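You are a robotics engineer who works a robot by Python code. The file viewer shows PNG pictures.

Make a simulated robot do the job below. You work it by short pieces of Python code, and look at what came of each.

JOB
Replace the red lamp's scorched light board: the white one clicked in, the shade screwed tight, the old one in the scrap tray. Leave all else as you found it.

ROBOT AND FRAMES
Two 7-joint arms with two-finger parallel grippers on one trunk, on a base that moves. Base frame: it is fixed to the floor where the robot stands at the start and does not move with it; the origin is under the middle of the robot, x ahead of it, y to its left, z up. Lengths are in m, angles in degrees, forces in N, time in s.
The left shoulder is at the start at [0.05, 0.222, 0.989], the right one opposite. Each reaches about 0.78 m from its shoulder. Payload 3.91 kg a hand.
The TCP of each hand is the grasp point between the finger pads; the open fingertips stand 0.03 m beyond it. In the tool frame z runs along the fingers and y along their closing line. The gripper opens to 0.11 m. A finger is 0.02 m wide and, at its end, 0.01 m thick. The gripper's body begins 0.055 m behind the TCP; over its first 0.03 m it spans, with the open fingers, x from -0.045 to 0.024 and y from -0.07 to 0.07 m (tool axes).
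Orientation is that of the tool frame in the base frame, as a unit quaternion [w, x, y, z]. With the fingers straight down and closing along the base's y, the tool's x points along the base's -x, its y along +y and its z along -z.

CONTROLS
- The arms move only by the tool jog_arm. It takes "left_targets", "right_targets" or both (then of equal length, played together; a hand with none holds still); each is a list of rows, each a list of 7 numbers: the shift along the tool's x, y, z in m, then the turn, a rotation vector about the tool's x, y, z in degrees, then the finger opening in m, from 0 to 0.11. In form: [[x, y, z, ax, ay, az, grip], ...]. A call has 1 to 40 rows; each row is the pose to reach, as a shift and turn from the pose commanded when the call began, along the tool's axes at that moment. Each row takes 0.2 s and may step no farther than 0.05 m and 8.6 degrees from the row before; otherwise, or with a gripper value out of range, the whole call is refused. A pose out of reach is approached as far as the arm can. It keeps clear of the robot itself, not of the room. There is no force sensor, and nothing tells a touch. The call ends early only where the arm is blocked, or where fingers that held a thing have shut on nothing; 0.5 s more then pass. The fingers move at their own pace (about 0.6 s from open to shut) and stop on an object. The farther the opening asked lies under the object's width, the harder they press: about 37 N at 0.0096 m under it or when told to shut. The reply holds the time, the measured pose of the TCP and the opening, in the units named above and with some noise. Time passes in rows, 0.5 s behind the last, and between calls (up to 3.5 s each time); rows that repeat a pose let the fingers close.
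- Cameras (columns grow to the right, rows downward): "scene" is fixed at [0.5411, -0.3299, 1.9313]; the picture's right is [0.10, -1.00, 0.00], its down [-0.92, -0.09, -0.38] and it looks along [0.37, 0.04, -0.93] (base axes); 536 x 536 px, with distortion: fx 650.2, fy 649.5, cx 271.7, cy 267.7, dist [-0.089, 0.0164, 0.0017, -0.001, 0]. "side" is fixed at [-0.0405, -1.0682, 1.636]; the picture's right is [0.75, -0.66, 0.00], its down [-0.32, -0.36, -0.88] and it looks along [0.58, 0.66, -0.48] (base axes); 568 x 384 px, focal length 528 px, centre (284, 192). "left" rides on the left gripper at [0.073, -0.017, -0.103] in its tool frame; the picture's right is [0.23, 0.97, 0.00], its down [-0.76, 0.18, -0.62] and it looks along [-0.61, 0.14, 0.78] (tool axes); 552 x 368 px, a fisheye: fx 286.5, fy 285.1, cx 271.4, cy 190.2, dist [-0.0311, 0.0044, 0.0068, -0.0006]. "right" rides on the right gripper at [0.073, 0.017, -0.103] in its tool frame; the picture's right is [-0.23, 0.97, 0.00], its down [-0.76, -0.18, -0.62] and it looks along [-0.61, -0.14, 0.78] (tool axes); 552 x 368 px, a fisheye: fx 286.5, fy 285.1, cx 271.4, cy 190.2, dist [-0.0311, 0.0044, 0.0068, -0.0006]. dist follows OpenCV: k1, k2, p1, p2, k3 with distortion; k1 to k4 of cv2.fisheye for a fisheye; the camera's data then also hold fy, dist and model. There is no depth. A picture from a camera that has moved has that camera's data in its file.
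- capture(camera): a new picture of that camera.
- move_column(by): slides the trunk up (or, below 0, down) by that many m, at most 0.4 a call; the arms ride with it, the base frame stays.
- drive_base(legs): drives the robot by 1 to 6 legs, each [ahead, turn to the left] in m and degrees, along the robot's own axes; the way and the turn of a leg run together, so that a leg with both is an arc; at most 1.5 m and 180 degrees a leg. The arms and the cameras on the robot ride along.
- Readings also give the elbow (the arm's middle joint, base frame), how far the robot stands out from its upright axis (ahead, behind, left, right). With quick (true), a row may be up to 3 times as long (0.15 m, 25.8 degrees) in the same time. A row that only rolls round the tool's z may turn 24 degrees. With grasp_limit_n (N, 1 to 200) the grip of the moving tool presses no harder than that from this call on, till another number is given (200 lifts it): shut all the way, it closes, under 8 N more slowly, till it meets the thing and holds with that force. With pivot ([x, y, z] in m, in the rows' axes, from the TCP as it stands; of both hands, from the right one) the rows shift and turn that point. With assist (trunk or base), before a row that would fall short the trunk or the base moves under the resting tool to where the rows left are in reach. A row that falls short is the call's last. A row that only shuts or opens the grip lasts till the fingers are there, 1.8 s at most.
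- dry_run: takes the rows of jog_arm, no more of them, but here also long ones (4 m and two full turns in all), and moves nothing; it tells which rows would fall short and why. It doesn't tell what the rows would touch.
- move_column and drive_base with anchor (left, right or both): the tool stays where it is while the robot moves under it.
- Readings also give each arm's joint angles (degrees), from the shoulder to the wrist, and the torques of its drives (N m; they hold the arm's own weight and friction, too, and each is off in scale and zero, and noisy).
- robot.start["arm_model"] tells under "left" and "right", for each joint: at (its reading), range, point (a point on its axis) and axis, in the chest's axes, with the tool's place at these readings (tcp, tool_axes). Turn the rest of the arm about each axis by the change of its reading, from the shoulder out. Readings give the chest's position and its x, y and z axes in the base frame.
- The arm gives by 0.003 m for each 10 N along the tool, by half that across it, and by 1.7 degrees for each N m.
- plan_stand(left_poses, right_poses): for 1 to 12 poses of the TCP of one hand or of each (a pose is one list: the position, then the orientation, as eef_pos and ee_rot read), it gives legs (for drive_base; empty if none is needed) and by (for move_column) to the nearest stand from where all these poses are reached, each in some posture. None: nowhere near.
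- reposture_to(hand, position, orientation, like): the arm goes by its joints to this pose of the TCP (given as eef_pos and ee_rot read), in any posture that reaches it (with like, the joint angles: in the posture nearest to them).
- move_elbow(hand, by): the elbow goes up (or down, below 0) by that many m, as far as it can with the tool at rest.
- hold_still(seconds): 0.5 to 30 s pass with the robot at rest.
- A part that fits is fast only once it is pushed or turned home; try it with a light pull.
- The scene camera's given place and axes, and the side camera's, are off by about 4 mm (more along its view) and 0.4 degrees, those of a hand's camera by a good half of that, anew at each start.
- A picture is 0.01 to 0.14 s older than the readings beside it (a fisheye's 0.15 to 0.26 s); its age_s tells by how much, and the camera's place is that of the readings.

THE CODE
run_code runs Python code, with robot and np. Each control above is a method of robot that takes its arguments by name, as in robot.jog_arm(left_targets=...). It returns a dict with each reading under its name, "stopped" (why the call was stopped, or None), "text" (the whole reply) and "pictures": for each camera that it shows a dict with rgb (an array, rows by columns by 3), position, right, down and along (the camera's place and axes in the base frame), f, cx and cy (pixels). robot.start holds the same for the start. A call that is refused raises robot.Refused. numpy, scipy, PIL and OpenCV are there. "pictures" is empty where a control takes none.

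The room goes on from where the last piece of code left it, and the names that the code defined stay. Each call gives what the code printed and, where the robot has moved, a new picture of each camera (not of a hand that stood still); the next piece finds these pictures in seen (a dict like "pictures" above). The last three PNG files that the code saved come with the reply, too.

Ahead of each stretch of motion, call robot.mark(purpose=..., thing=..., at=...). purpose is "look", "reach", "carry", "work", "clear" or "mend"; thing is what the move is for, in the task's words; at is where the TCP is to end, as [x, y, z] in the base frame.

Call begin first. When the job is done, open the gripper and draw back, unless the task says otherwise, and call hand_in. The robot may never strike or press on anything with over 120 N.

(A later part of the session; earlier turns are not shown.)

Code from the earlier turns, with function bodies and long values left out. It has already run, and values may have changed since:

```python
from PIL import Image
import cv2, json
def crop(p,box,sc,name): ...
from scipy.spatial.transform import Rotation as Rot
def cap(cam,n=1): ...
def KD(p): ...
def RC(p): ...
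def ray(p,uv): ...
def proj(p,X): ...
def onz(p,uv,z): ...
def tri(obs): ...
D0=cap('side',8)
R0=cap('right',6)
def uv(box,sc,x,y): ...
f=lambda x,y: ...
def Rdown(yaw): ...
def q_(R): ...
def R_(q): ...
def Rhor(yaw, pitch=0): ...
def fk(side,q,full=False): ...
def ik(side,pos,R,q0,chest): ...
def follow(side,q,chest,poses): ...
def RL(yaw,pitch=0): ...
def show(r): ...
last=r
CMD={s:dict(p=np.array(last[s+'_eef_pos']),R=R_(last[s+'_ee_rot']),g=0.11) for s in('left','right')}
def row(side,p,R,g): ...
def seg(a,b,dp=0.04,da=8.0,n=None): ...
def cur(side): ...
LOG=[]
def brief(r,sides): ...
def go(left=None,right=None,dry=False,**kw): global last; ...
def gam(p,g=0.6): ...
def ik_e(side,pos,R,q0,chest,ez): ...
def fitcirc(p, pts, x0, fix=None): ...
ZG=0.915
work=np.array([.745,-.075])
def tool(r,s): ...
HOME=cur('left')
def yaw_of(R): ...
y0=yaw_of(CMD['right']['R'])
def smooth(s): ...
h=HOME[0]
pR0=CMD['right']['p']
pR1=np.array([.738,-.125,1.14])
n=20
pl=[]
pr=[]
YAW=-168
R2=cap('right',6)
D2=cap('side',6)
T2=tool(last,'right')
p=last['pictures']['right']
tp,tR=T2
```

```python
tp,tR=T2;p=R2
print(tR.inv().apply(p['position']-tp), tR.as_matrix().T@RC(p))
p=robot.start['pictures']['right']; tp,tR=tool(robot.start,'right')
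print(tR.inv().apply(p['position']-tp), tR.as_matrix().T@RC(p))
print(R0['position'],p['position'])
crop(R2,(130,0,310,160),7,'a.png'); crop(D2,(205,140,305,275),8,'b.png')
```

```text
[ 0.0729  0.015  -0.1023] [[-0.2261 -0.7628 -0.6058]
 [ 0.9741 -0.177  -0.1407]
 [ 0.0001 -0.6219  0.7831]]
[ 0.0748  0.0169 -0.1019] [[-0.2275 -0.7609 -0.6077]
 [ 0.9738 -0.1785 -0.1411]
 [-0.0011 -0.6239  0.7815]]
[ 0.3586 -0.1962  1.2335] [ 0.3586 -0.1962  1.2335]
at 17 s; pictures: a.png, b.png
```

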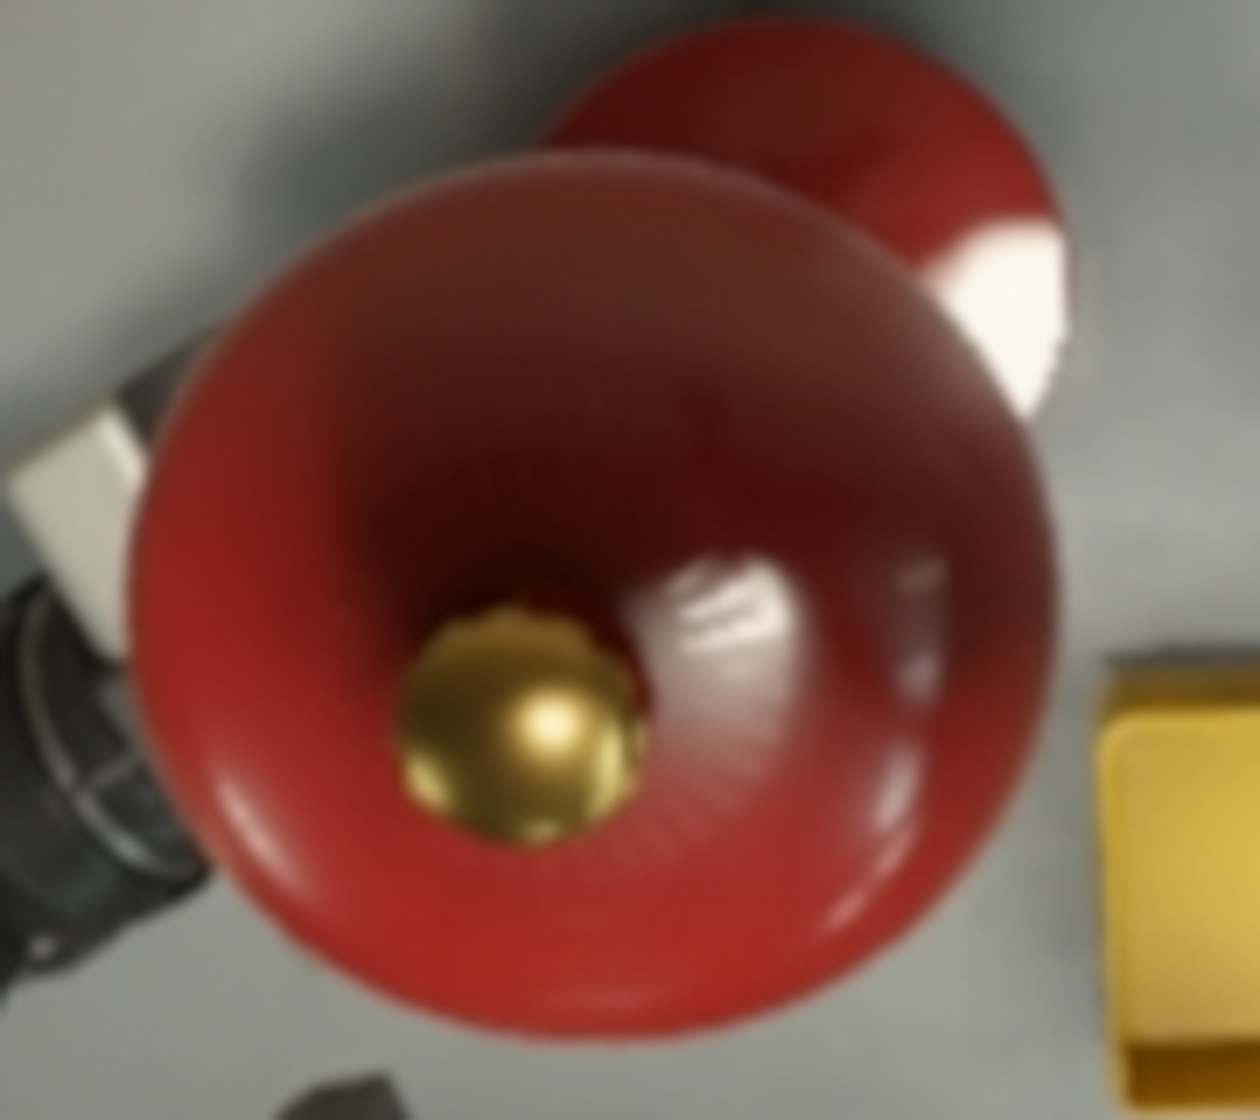

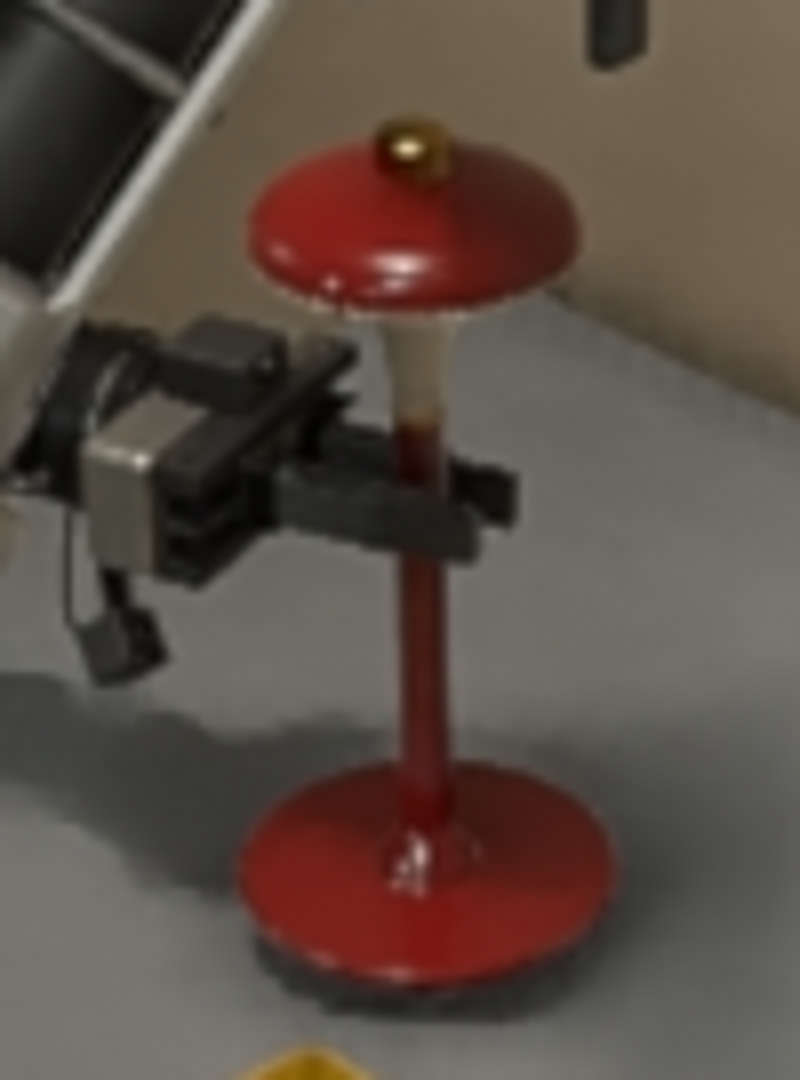

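```python
from scipy.ndimage import map_coordinates, gaussian_filter
def edges(p,c,img,angs,half=0.004,sign=-1,n=81):
    # search radially round horizontal circle c=(x,y,z,r) for the strongest edge of img
    out=[];st=[]
    for a in np.radians(angs):
        rr=c[3]+np.linspace(-half,half,n)
        X=np.c_[c[0]+rr*np.cos(a),c[1]+rr*np.sin(a),np.full(n,c[2])]
        u=proj(p,X); v=map_coordinates(img,[u[:,1],u[:,0]],order=3,mode='nearest')
        g=np.gradient(gaussian_filter(v,2))/np.linalg.norm(u[1]-u[0]); g=np.abs(g) if sign==0 else g*sign
        k=np.argmax(g[3:-3])+3; out.append(u[k]); st.append(g[k])
    return np.array(out),np.array(st)
def overlay(p,box,sc,name,circs=(),pts=(),g=1.0):
    im=Image.fromarray(gam(p,g)).crop(box); im=np.array(im.resize((im.width*sc,im.height*sc),Image.BICUBIC))
    cols=[(0,255,0),(0,200,255),(255,0,255),(255,255,0),(255,255,255),(255,128,0)]
    for j,c in enumerate(circs):
        a=np.radians(np.arange(0,360,6)); u=proj(p,np.c_[c[0]+c[3]*np.cos(a),c[1]+c[3]*np.sin(a),np.full(len(a),c[2])])
        for q in u: cv2.circle(im,(int((q[0]+.5-box[0])*sc),int((q[1]+.5-box[1])*sc)),1,cols[j%6],-1)
    for q in pts: cv2.circle(im,(int((q[0]+.5-box[0])*sc),int((q[1]+.5-box[1])*sc)),3,(0,0,255),1)
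    Image.fromarray(im).save(name)
f=lambda *q:uv((130,0),7,*q)
pts=[f(*q) for q in [(130,610),(215,340),(400,195),(600,148),(800,195),(1020,420),(1060,600),(980,860),(800,1003),(610,1043),(400,1000),(215,865)]]
c,e=fitcirc(R2,pts,[.745,-.075,1.022,.056],{2:1.022}); print('shade',c,e)
kp=[f(*q) for q in [(395,735),(410,795),(460,835),(525,850),(590,830),(635,785)]]
print('knob top',fitcirc(R2,kp,[.745,-.075,1.055,.012],{0:c[0],1:c[1]}), fitcirc(R2,kp,[.745,-.075,1.055,.012],{2:1.054}))
bp=[f(*q) for q in [(540,145),(620,62),(780,17),(930,50),(1040,160),(1072,280),(1035,410)]]
print('base',fitcirc(R2,bp,[.745,-.075,.764,.068],{2:.763}))
print('hub',onz(R2,(450,119.5),.764))
g=lambda *q:uv((205,140),8,*q)
def zat(p,u,xy):
    d=ray(p,u); return p['position'][2]+d[2]/np.hypot(*d[:2])*np.linalg.norm(np.array(xy)-p['position'][:2])
for nm,q in [('knob sil top',(412,115)),('knob sil bottom',(412,183)),('shade widest',(415,235)),('shade bottom',(415,310)),('ring',(418,420)),('base',(428,868))]: print(nm,zat(D2,g(*q),c[:2]))
dist=np.linalg.norm(np.r_[c[:2],1.05]-D2['position']); print('knob dia',dist*np.arccos(ray(D2,g(375,150))@ray(D2,g(452,150))),'elev',np.degrees(np.arcsin(ray(D2,g(412,150))[2])))
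overlay(R2,(170,70,240,135),14,'a.png',[(c[0],c[1],1.055,.012),(c[0],c[1],1.043,.012)],g=.7)
crop(gam(D2,.7),(232,148,282,185),22,'b.png')
crop(gam(D0,.7),(285,133,335,170),22,'c.png')
```

```text
shade [ 0.7432 -0.0751  1.022   0.057 ] 0.62
knob top (array([ 0.7432, -0.0751,  1.0553,  0.0136]), np.float64(0.36)) (array([ 0.7421, -0.0749,  1.054 ,  0.0133]), np.float64(0.24))
base (array([ 0.7459, -0.0739,  0.763 ,  0.0682]), np.float64(0.3))
hub [ 0.6125 -0.4941  0.764 ]
knob sil top 1.0649307712537999
knob sil bottom 1.0403561740211735
shade widest 1.0212535706461805
shade bottom 0.9932998794786538
ring 0.9512978354202852
base 0.767256868037889
knob dia 0.0253174016379516 elev -24.766307589484647
at 17 s; pictures: a.png, b.png, c.png
```

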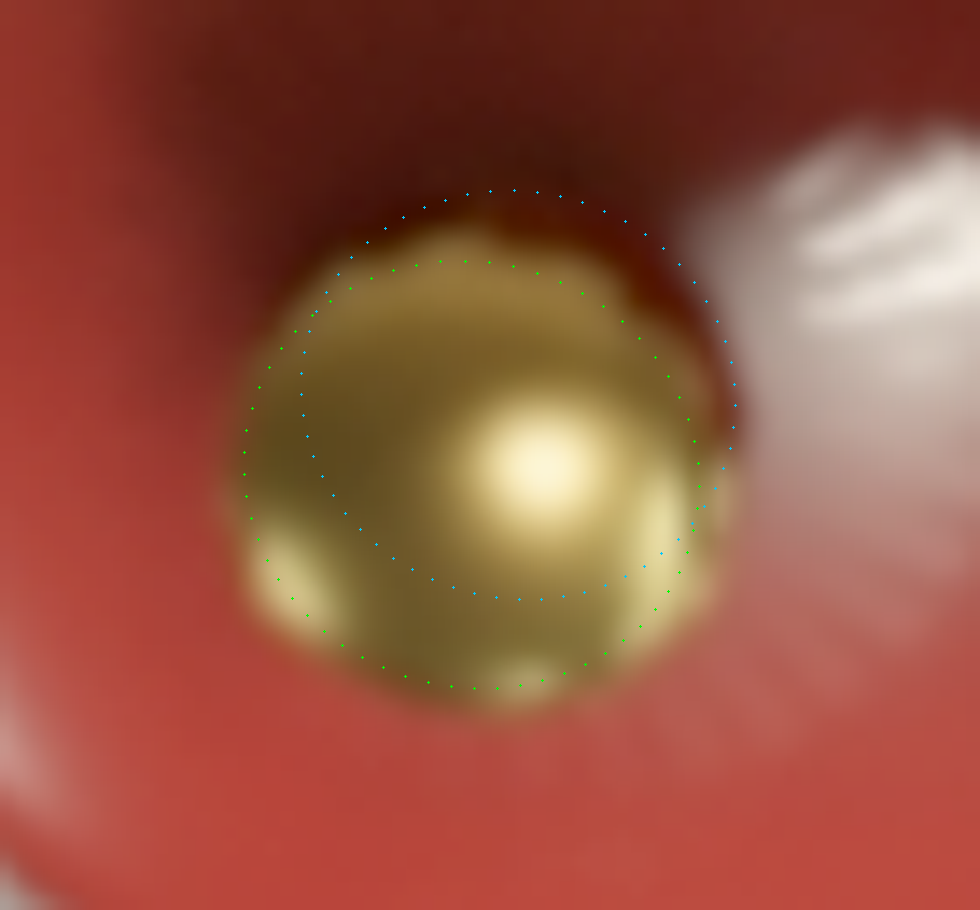

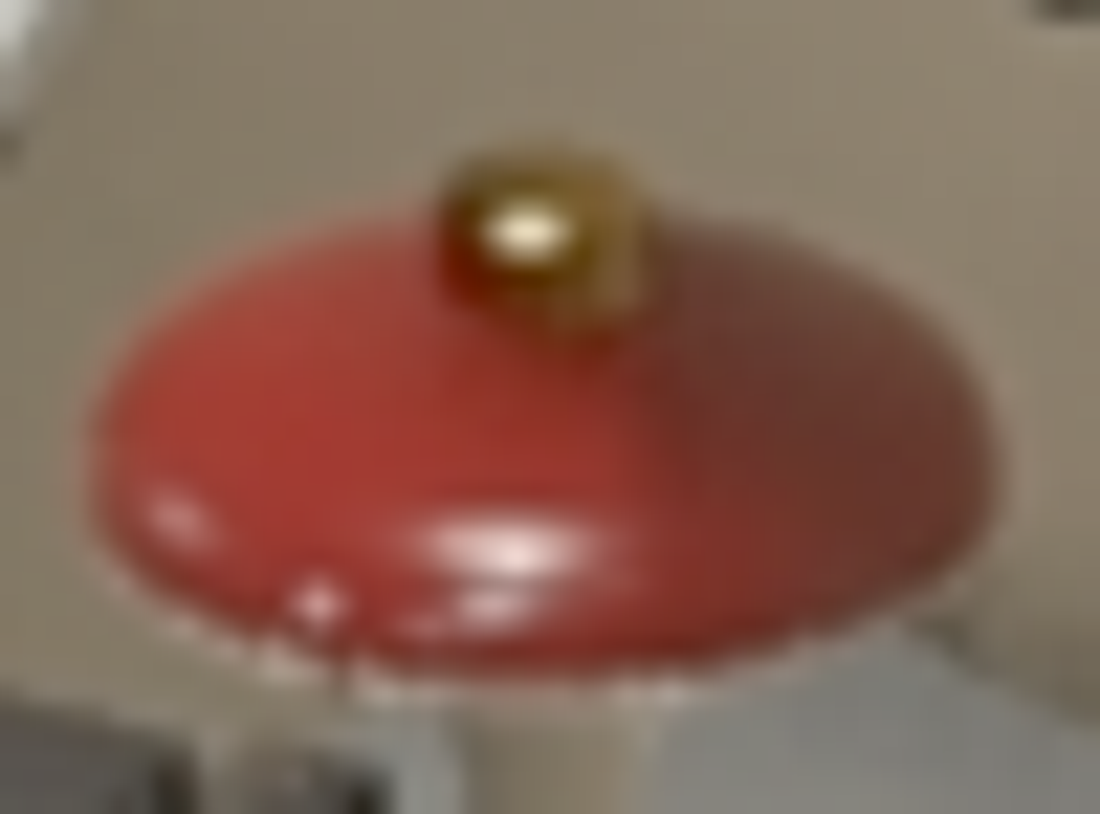

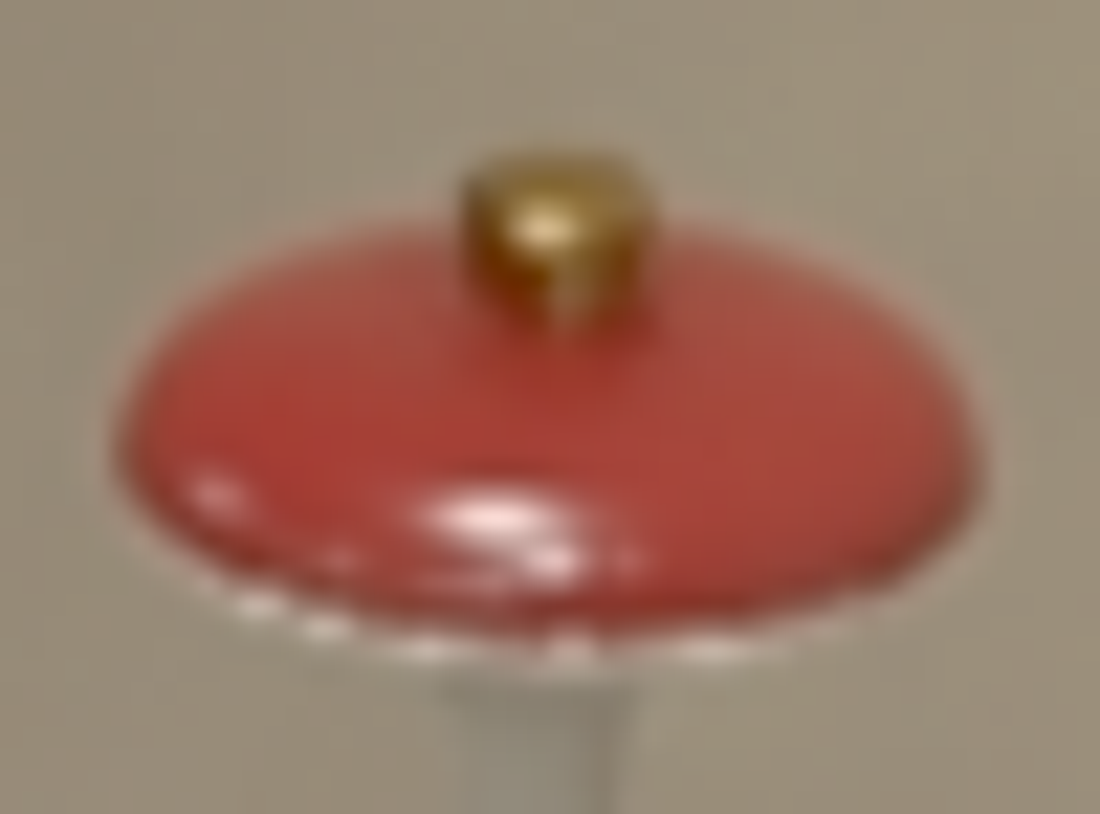

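```python
def rpath(wps,dp=0.04,da=8.4,start=None):
    # waypoints (pos,yaw,grip[,n]) for the right hand, yaw unwrapped
    p0,y0,g0=start if start is not None else (CMD['right']['p'],YAW,CMD['right']['g']); out=[]
    for w in wps:
        p1=np.array(w[0],float);y1=w[1];g1=w[2]
        n=max(1,int(np.ceil(max(np.linalg.norm(p1-p0)/dp,abs(y1-y0)/da)-1e-9)))
        if len(w)>3: n=w[3]
        for s in np.arange(1,n+1)/n: out.append((p0+(p1-p0)*s,y0+(y1-y0)*s,g0+(g1-g0)*s))
        p0,y0,g0=p1,y1,g1
    return out
def rgo(path,left=None,dry=False,**kw):
    global last,YAW
    c=CMD['right']; a={}
    a['right_targets']=[[float(v) for v in list(c['R'].inv().apply(np.array(p)-c['p']))+[0,0,-(y-YAW),g]] for p,y,g in path]
    if left is not None: a['left_targets']=[row('left',*x) for x in left]
    if dry:
        r=robot.dry_run(**a); print(r['text']); return r
    r=robot.jog_arm(**a,**kw); last=r
    p,y,g=path[-1]; CMD['right']=dict(p=np.array(p,float),R=Rdown(y),g=g); YAW=y
    if left is not None: CMD['left']=dict(p=np.array(left[-1][0],float),R=left[-1][1],g=left[-1][2])
    LOG.append(({k:v for k,v in r.items() if k!='pictures'},{s:dict(CMD[s]) for s in CMD}))
    brief(r,['right','left'])
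    if r['stopped']: print(r['text'])
    return r
def rcap(n=6):
    p=cap('right',n); p['tool']=tool(last,'right'); p['cmd']=cur('right'); p['w']=last['right_gripper_width']; p['q']=last['right_joint angles']; return p
R2['tool']=T2; R2['cmd']=cur('right'); R2['w']=last['right_gripper_width']
AX=np.array([.7443,-.075])
robot.mark(purpose='reach',thing="shade's knob",at=[AX[0],AX[1],1.077])
r=rgo(rpath([(np.r_[AX,1.105],-285,0.055)]))
R3=rcap()
crop(gam(R3,.8),(170,40,390,240),6,'a.png')
```

```text
t 20.4 stopped: None
  right pos [0.745, -0.0727, 1.1053] err mm [0.7 2.3 0.3] rot err [-0.07  0.09 -0.11] w 0.055
    q [135.8, -4.5, -130.3, 67.4, -30.2, 79.8, 152.8] tq [13.5, 4.8, 3.96, -4.76, -0.07, 0.0, -0.01]
  left pos [0.7452, -0.0758, 0.9156] err mm [ 0.2 -0.8  0.6] rot err [ 0.02  0.18 -0.03] w 0.0167
    q [54.7, 45.8, -85.5, 101.4, -150.5, -17.7, -149.4] tq [10.9, 2.61, 6.52, 2.79, 0.38, -1.61, 0.06]
at 20 s; pictures: scene, right, side, a.png
```

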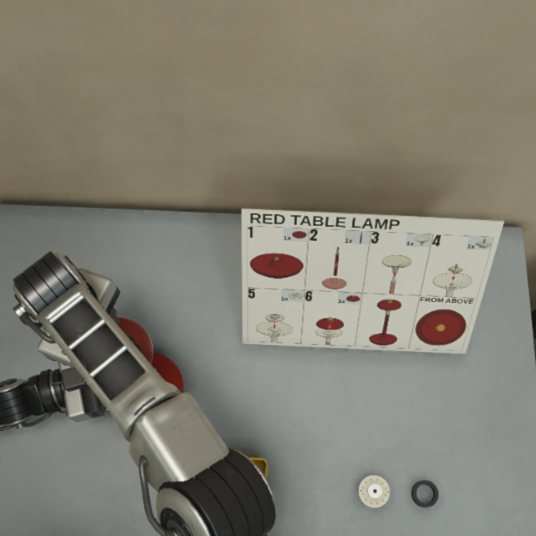

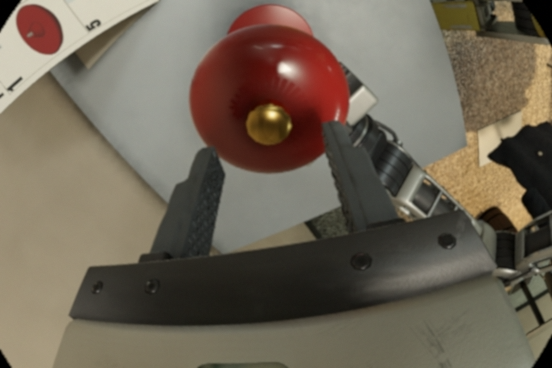

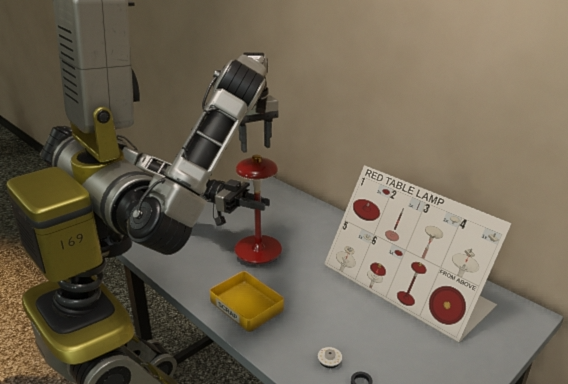

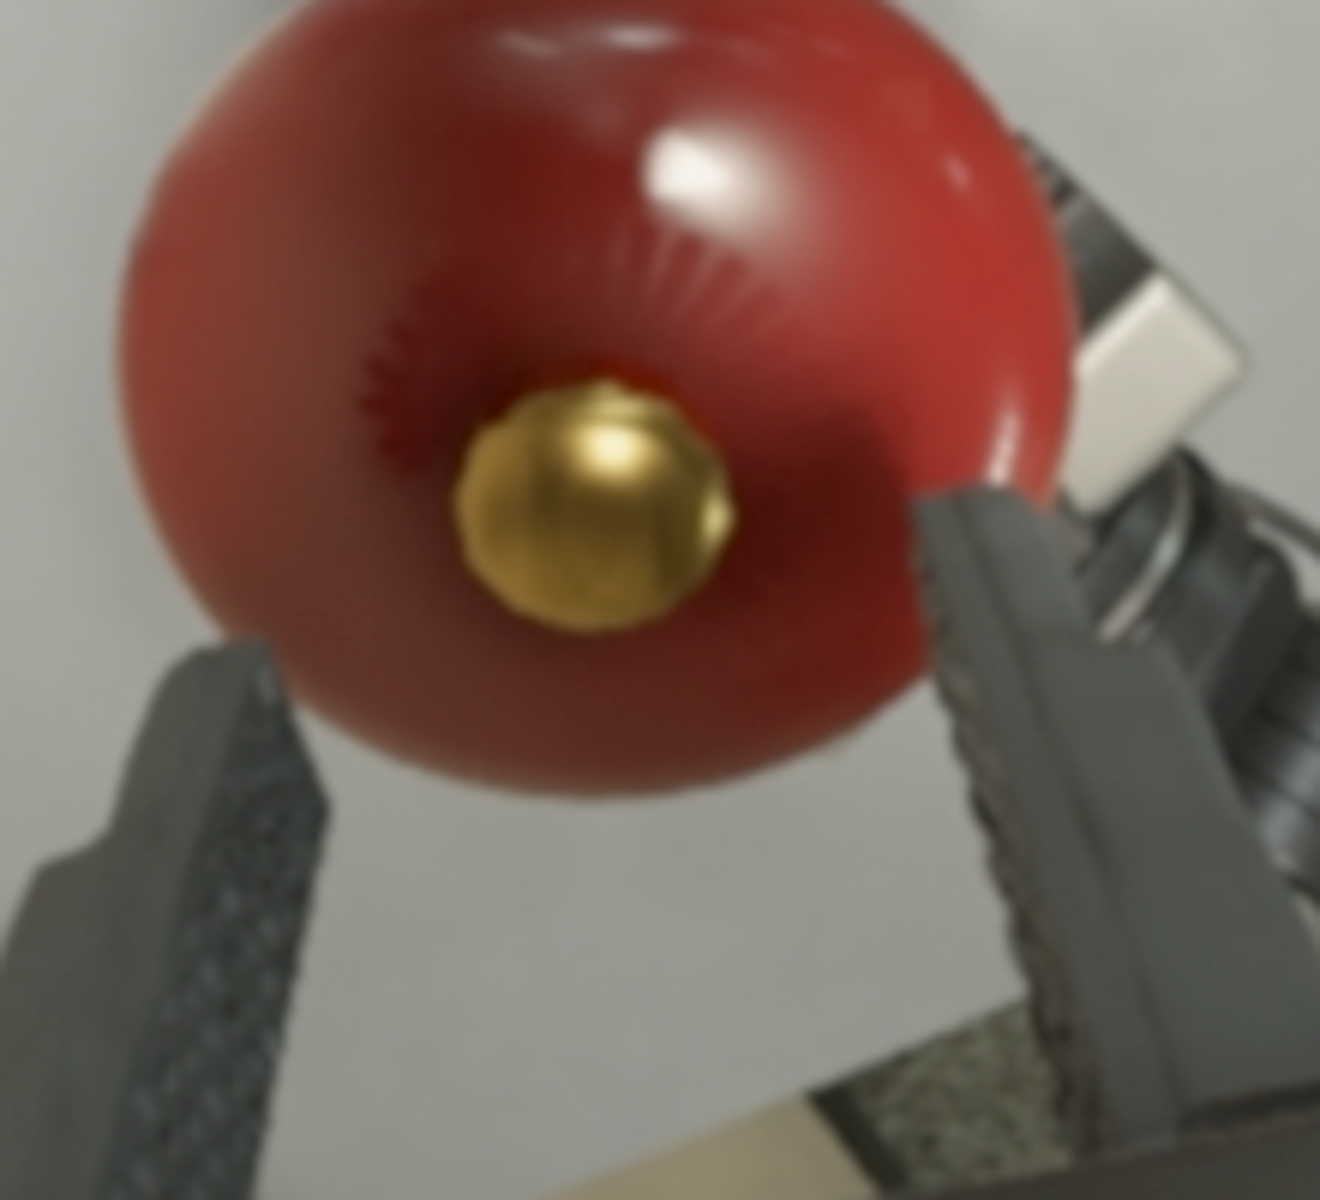

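```python
tp,tR=R3['tool']; print(tR.inv().apply(R3['position']-tp), tR.as_matrix().T@RC(R3))
l=cap('left'); tp,tR=tool(last,'left'); print('left',l['position'],tR.inv().apply(l['position']-tp), seen.keys(), seen['left']['position'] if 'left' in seen else '')
NOM_T=np.array([.073,.017,-.103]); M=np.array([[-0.2268,-0.7618,-0.6068],[0.974,-0.1777,-0.141],[0,-0.623,0.7823]]);U,_,V=np.linalg.svd(M);NOM_R=U@V
def toolcam(d=np.zeros(6),tp=np.zeros(3),tR=Rot.identity(),base=None):
    p=dict(base if base is not None else R3); M=tR.as_matrix()@Rot.from_rotvec(d[3:]).as_matrix()@NOM_R
    p['position']=tp+tR.apply(NOM_T+d[:3]);p['right'],p['down'],p['along']=M.T; return p
tc=toolcam()
for w,obs in ((.055,[uv((170,40),6,*q) for q in [(268,645),(332,808),(912,500)]]),(.11,[uv((0,0),2.8,*q) for q in [(470,445),(510,515),(1046,321),(1052,407)]])):
    X=[[.01,-w/2,.03],[-.01,-w/2,.03],[.01,w/2,.03],[-.01,w/2,.03]]
    for x,o in zip(X,obs): print(w,x,proj(tc,x).round(1),o.round(1))
def redness(p): a=p['rgb'].astype(float); return a[...,1]
for P_ in (R2,R3):
  for p in (P_,toolcam(np.zeros(6),*P_['tool'],base=P_)):
    c=np.array([.7443,-.075,1.022,.057])
    for it in range(2):
        e,st=edges(p,c,redness(p),np.arange(0,360,5),sign=1)
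        m=st>12; c,er=fitcirc(p,e[m],c,{2:1.022})
    print(c,er,m.sum())
overlay(p,(170,0,390,200),5,'a.png',[c,(c[0],c[1],1.056,.013),(c[0],c[1],1.045,.013)],e[m])
```

```text
[ 0.0747  0.017  -0.102 ] [[-0.2269 -0.7626 -0.6058]
 [ 0.9739 -0.1784 -0.1403]
 [-0.0011 -0.6218  0.7831]]
left [0.691  0.0119 0.8421] [ 0.0737 -0.0173 -0.1015] dict_keys(['scene', 'right', 'left', 'side']) [0.691  0.0119 0.8421]
0.055 [0.01, -0.0275, 0.03] [216.7 139.7] [214.2 147. ]
0.055 [-0.01, -0.0275, 0.03] [228.1 169.6] [224.8 174.2]
0.055 [0.01, 0.0275, 0.03] [319.6 118.3] [321.5 122.8]
0.11 [0.01, -0.055, 0.03] [171.8 151. ] [167.4 158.4]
0.11 [-0.01, -0.055, 0.03] [185.1 178.8] [181.6 183.4]
0.11 [0.01, 0.055, 0.03] [370.8 110. ] [373.1 114.1]
0.11 [-0.01, 0.055, 0.03] [372.6 142.6] [375.2 144.9]
[ 0.7427 -0.0748  1.022   0.0564] 0.61 56
[ 0.7427 -0.0765  1.022   0.0566] 0.61 56
[ 0.7441 -0.0771  1.022   0.0566] 0.81 60
[ 0.745  -0.0748  1.022   0.057 ] 0.84 60
at 20 s; pictures: a.png
```

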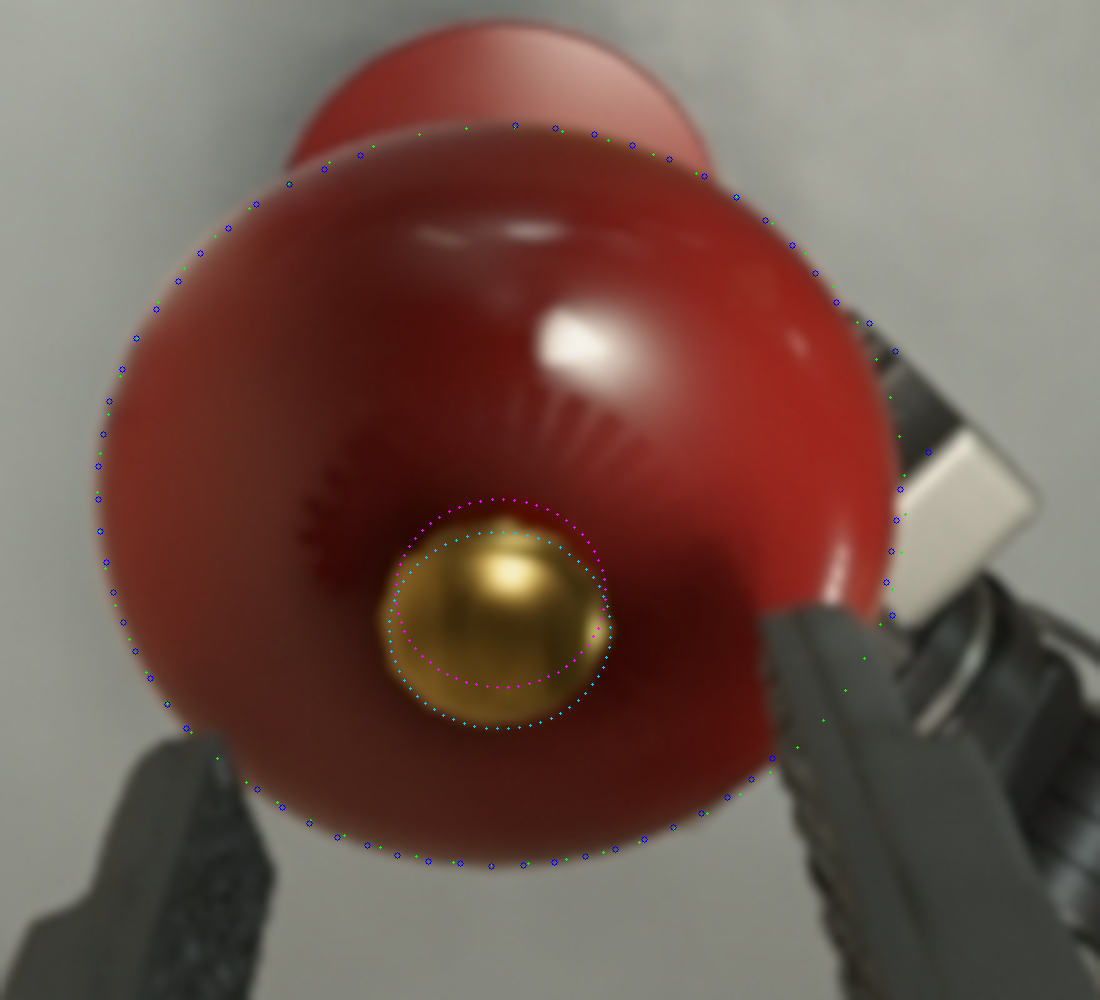

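```python
D3=cap('side',8)
def tcp_from(p,d=np.zeros(6)):
    R=RC(p)@NOM_R.T; return p['position']-R@NOM_T,Rot.from_matrix(R)
tp,tR=tcp_from(R3); print(tp)
tips=[tp+tR.apply([x,y,.03]) for x in(-.009,.009) for y in (-.0275,.0275,-.035,.035)]
overlay(D3,(230,130,285,185),20,'a.png',[(.7445,-.076,1.057,.013),(.7445,-.076,1.045,.013),(.7445,-.076,1.018,.056)],proj(D3,tips),g=.7)
```

```text
[ 0.7444 -0.0745  1.1042]
at 20 s; pictures: a.png
```

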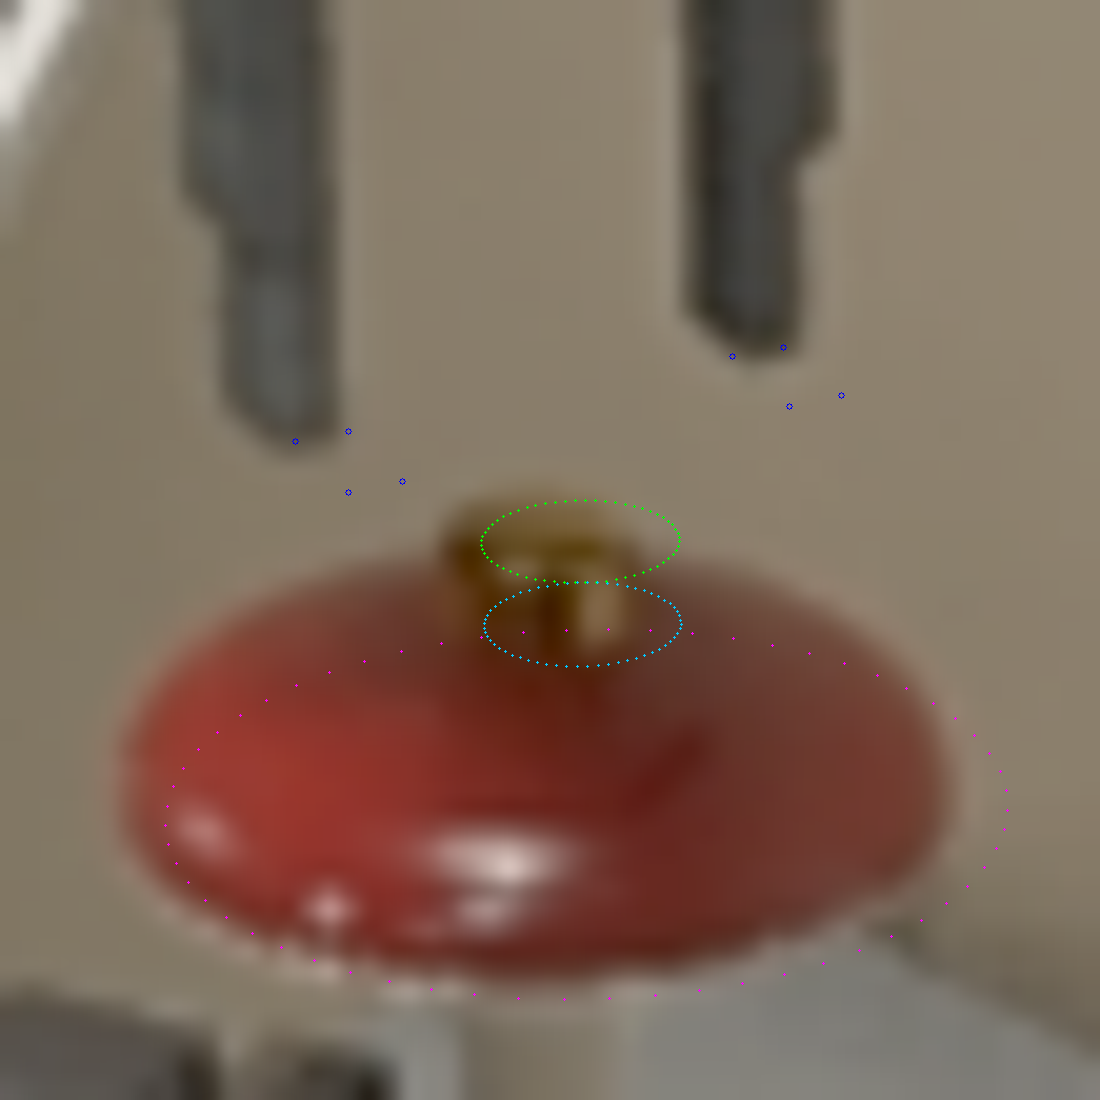

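```python
AX=np.array([.7443,-.0763]); ZK=1.0745
r=rgo(rpath([(np.r_[AX,1.088],-285,0.045),(np.r_[AX,ZK],-285,0.04),(np.r_[AX,ZK],-285,0.0)]))
R4=rcap(); D4=cap('side',8); print(tcp_from(R4)[0])
crop(gam(R4,.8),(160,40,390,240),5,'a.png');crop(gam(D4,.7),(230,130,285,185),20,'b.png')
```

```text
t 21.8 stopped: None
  right pos [0.7452, -0.0738, 1.0761] err mm [0.9 2.5 1.6] rot err [-0.07  0.09 -0.11] w 0.0239
    q [134.2, -4.3, -131.3, 70.9, -31.4, 75.2, 153.9] tq [13.29, 4.07, 3.78, -4.47, -0.01, 0.05, 0.05]
  left pos [0.7453, -0.0756, 0.9155] err mm [ 0.3 -0.6  0.5] rot err [-0.02  0.11  0.01] w 0.0167
    q [54.6, 45.7, -85.4, 101.3, -150.5, -17.7, -149.5] tq [11.15, 2.01, 6.12, 2.68, 0.34, -1.61, 0.07]
[ 0.7446 -0.0739  1.0761]
at 22 s; pictures: scene, right, left, side, a.png, b.png
```

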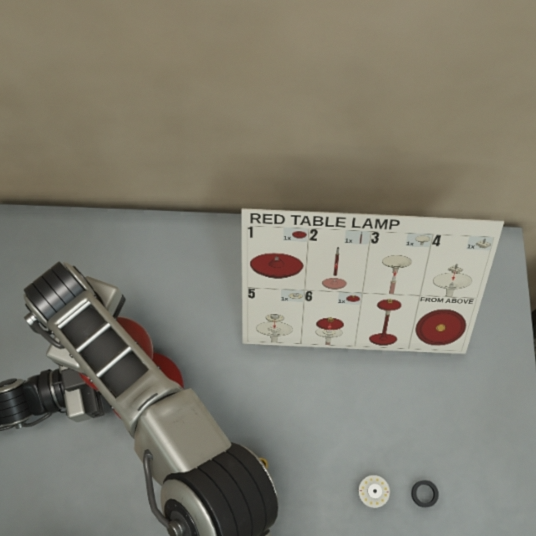

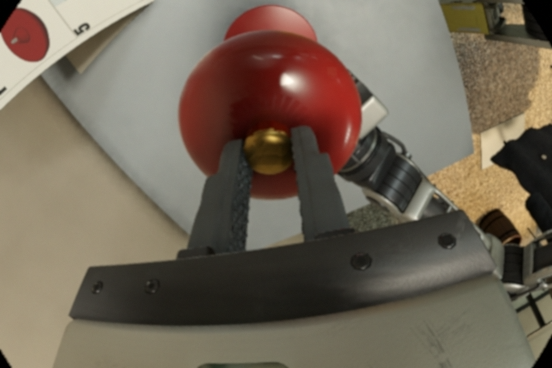

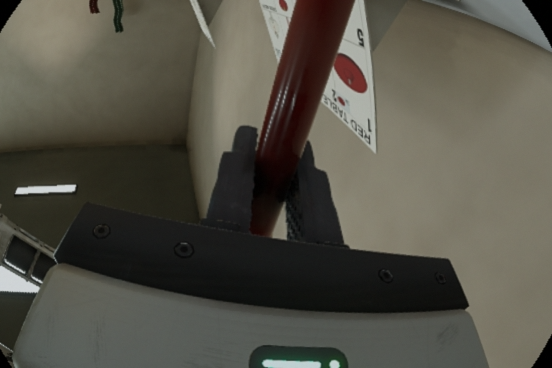

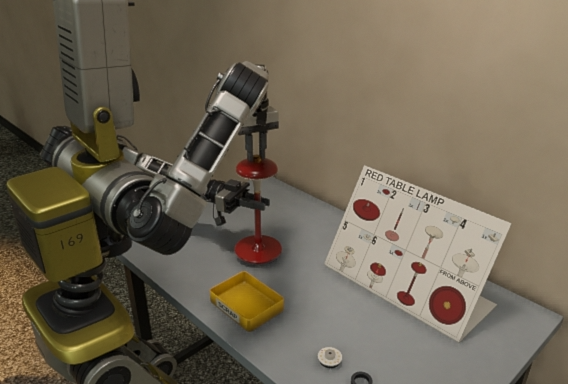

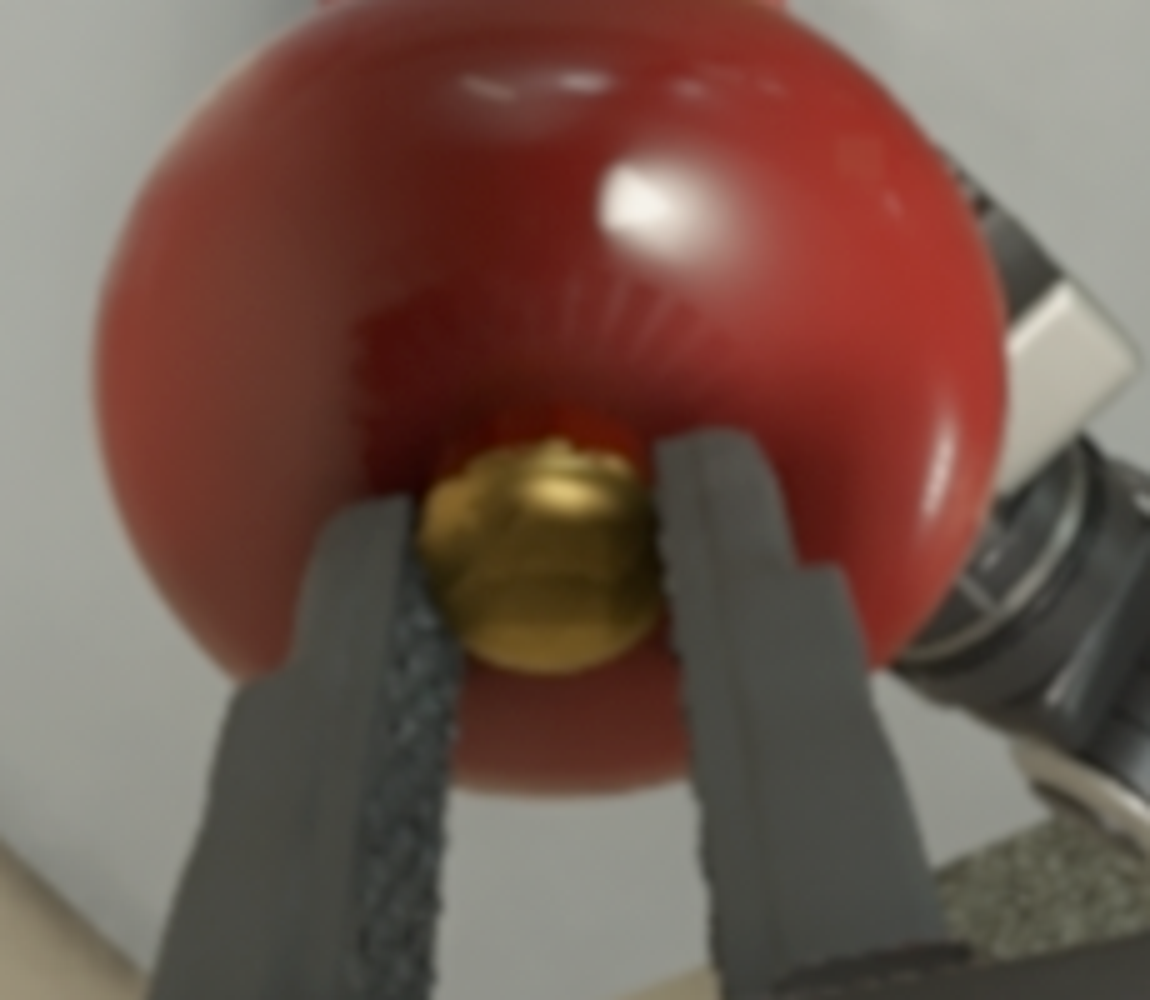

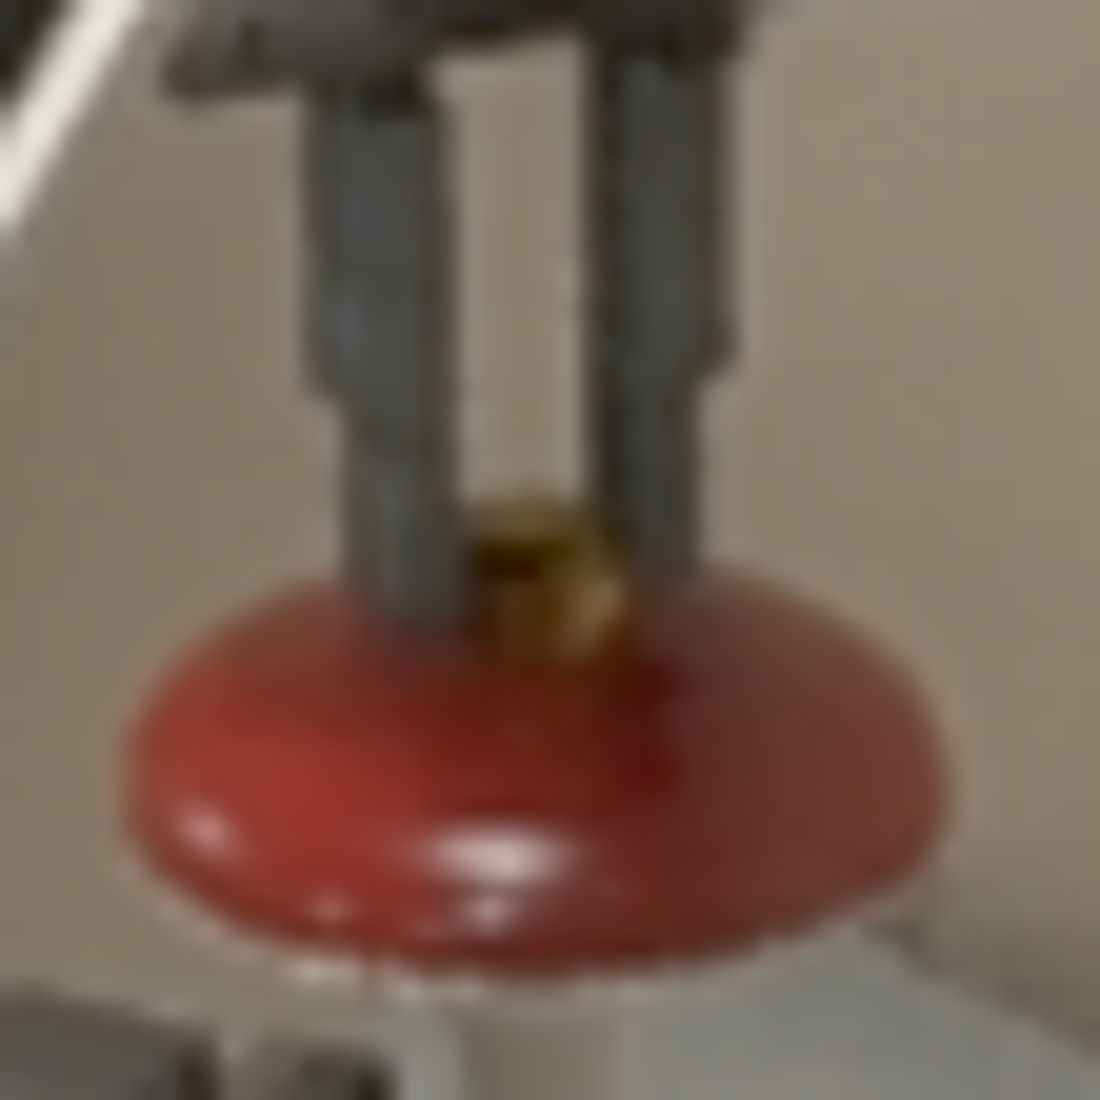

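```python
OFF=np.array([.0025,0,0])   # knob in tool frame
AXC=(CMD['right']['p']+CMD['right']['R'].apply(OFF))[:2]; print('axis in command coords',AXC)
def turn(y1,z1,step=8.4,off=None,g=0.0):
    off=OFF if off is None else off
    y0=YAW;z0=CMD['right']['p'][2];n=int(np.ceil(abs(y1-y0)/step-1e-9));out=[]
    for s in np.arange(1,n+1)/n:
        y=y0+(y1-y0)*s; out.append((np.r_[AXC,z0+(z1-z0)*s]-Rdown(y).apply(off),y,g))
    return out
def wrench(r,side='right'):
    q=np.array(r[side+'_joint angles']);p,T,pts,ax=fk(side,q,True)
    return np.array([np.r_[np.cross(a,p-o),a] for a,o in zip(ax,pts)])
L4=cap('left',6)
robot.mark(purpose='work',thing="shade (unscrew)",at=[AX[0],AX[1],1.077])
r=rgo(turn(-245,ZK+.0003))
R5=rcap();L5=cap('left',6)
crop(np.hstack([gam(L4,.5)[0:240,230:370],gam(L5,.5)[0:240,230:370]]),(0,0,280,240),4,'a.png')
```

```text
axis in command coords [ 0.7437 -0.0787]
t 23.2 stopped: None
  right pos [0.7437, -0.0759, 1.0761] err mm [1.1 0.5 1.3] rot err [ 0.35 -0.09 -0.09] w 0.0239
    q [130.2, -0.2, -123.6, 72.2, -40.3, 77.8, 118.8] tq [12.79, 4.66, 4.02, -4.56, -0.43, 0.39, 0.0]
  left pos [0.744, -0.077, 0.9156] err mm [-1.  -2.   0.6] rot err [ 0.27  0.11 -0.14] w 0.0167
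    q [54.8, 45.7, -85.5, 101.5, -150.5, -17.3, -149.4] tq [11.22, 2.99, 6.02, 2.17, 0.45, -1.61, 0.07]
at 23 s; pictures: scene, right, left, side, a.png
```

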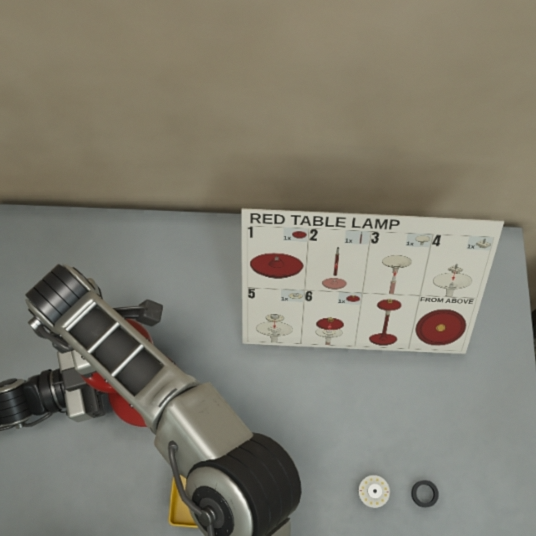

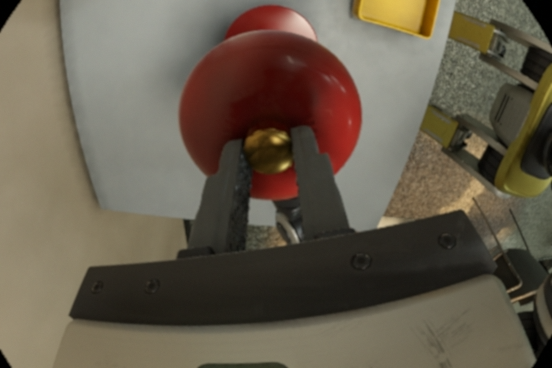

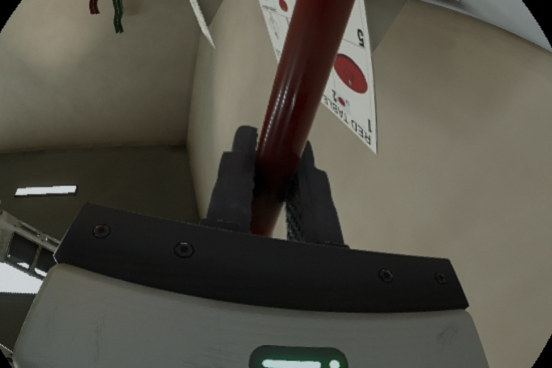

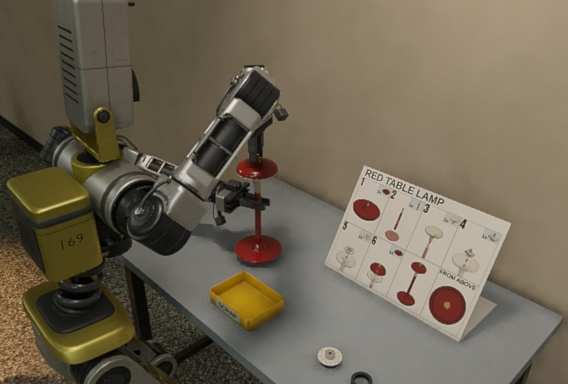

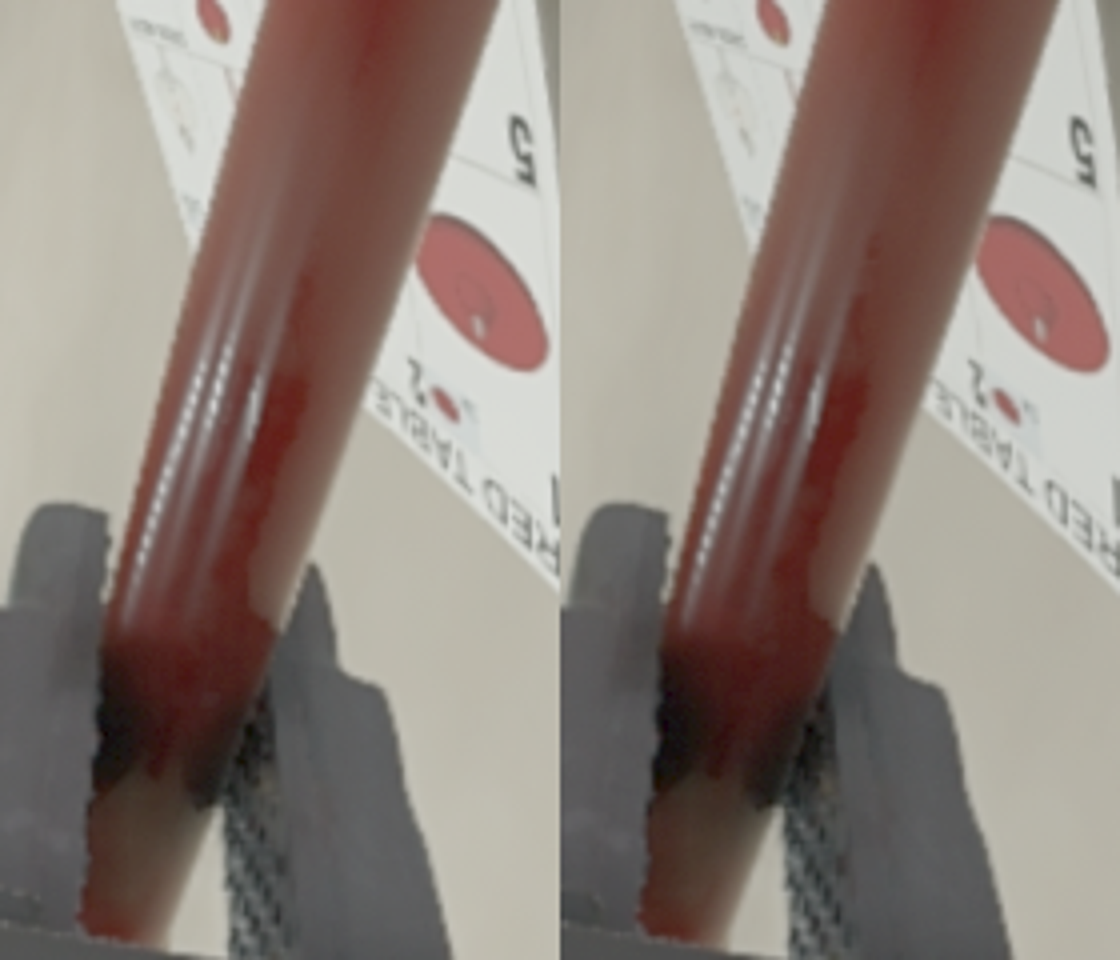

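```python
AXC=AXC+[.001,.0015]
r=rgo(turn(-150,ZK+.0013)); R6=rcap(4)
```

```text
t 25.9 stopped: None
  right pos [0.7434, -0.0778, 1.0767] err mm [0.9 0.7 0.9] rot err [0.11 0.03 0.27] w 0.0239
    q [120.9, 4.6, -108.5, 72.3, -55.9, 86.1, 30.9] tq [13.62, 3.16, 5.91, -3.78, -0.19, -0.14, 0.01]
  left pos [0.7456, -0.0759, 0.9169] err mm [ 0.6 -0.9  1.9] rot err [-0.34  0.23 -0.03] w 0.0167
    q [54.5, 45.8, -85.4, 101.4, -150.3, -17.8, -149.4] tq [11.82, 1.68, 6.16, 2.83, 0.12, -1.63, -0.05]
at 26 s; pictures: scene, right, left, side
```

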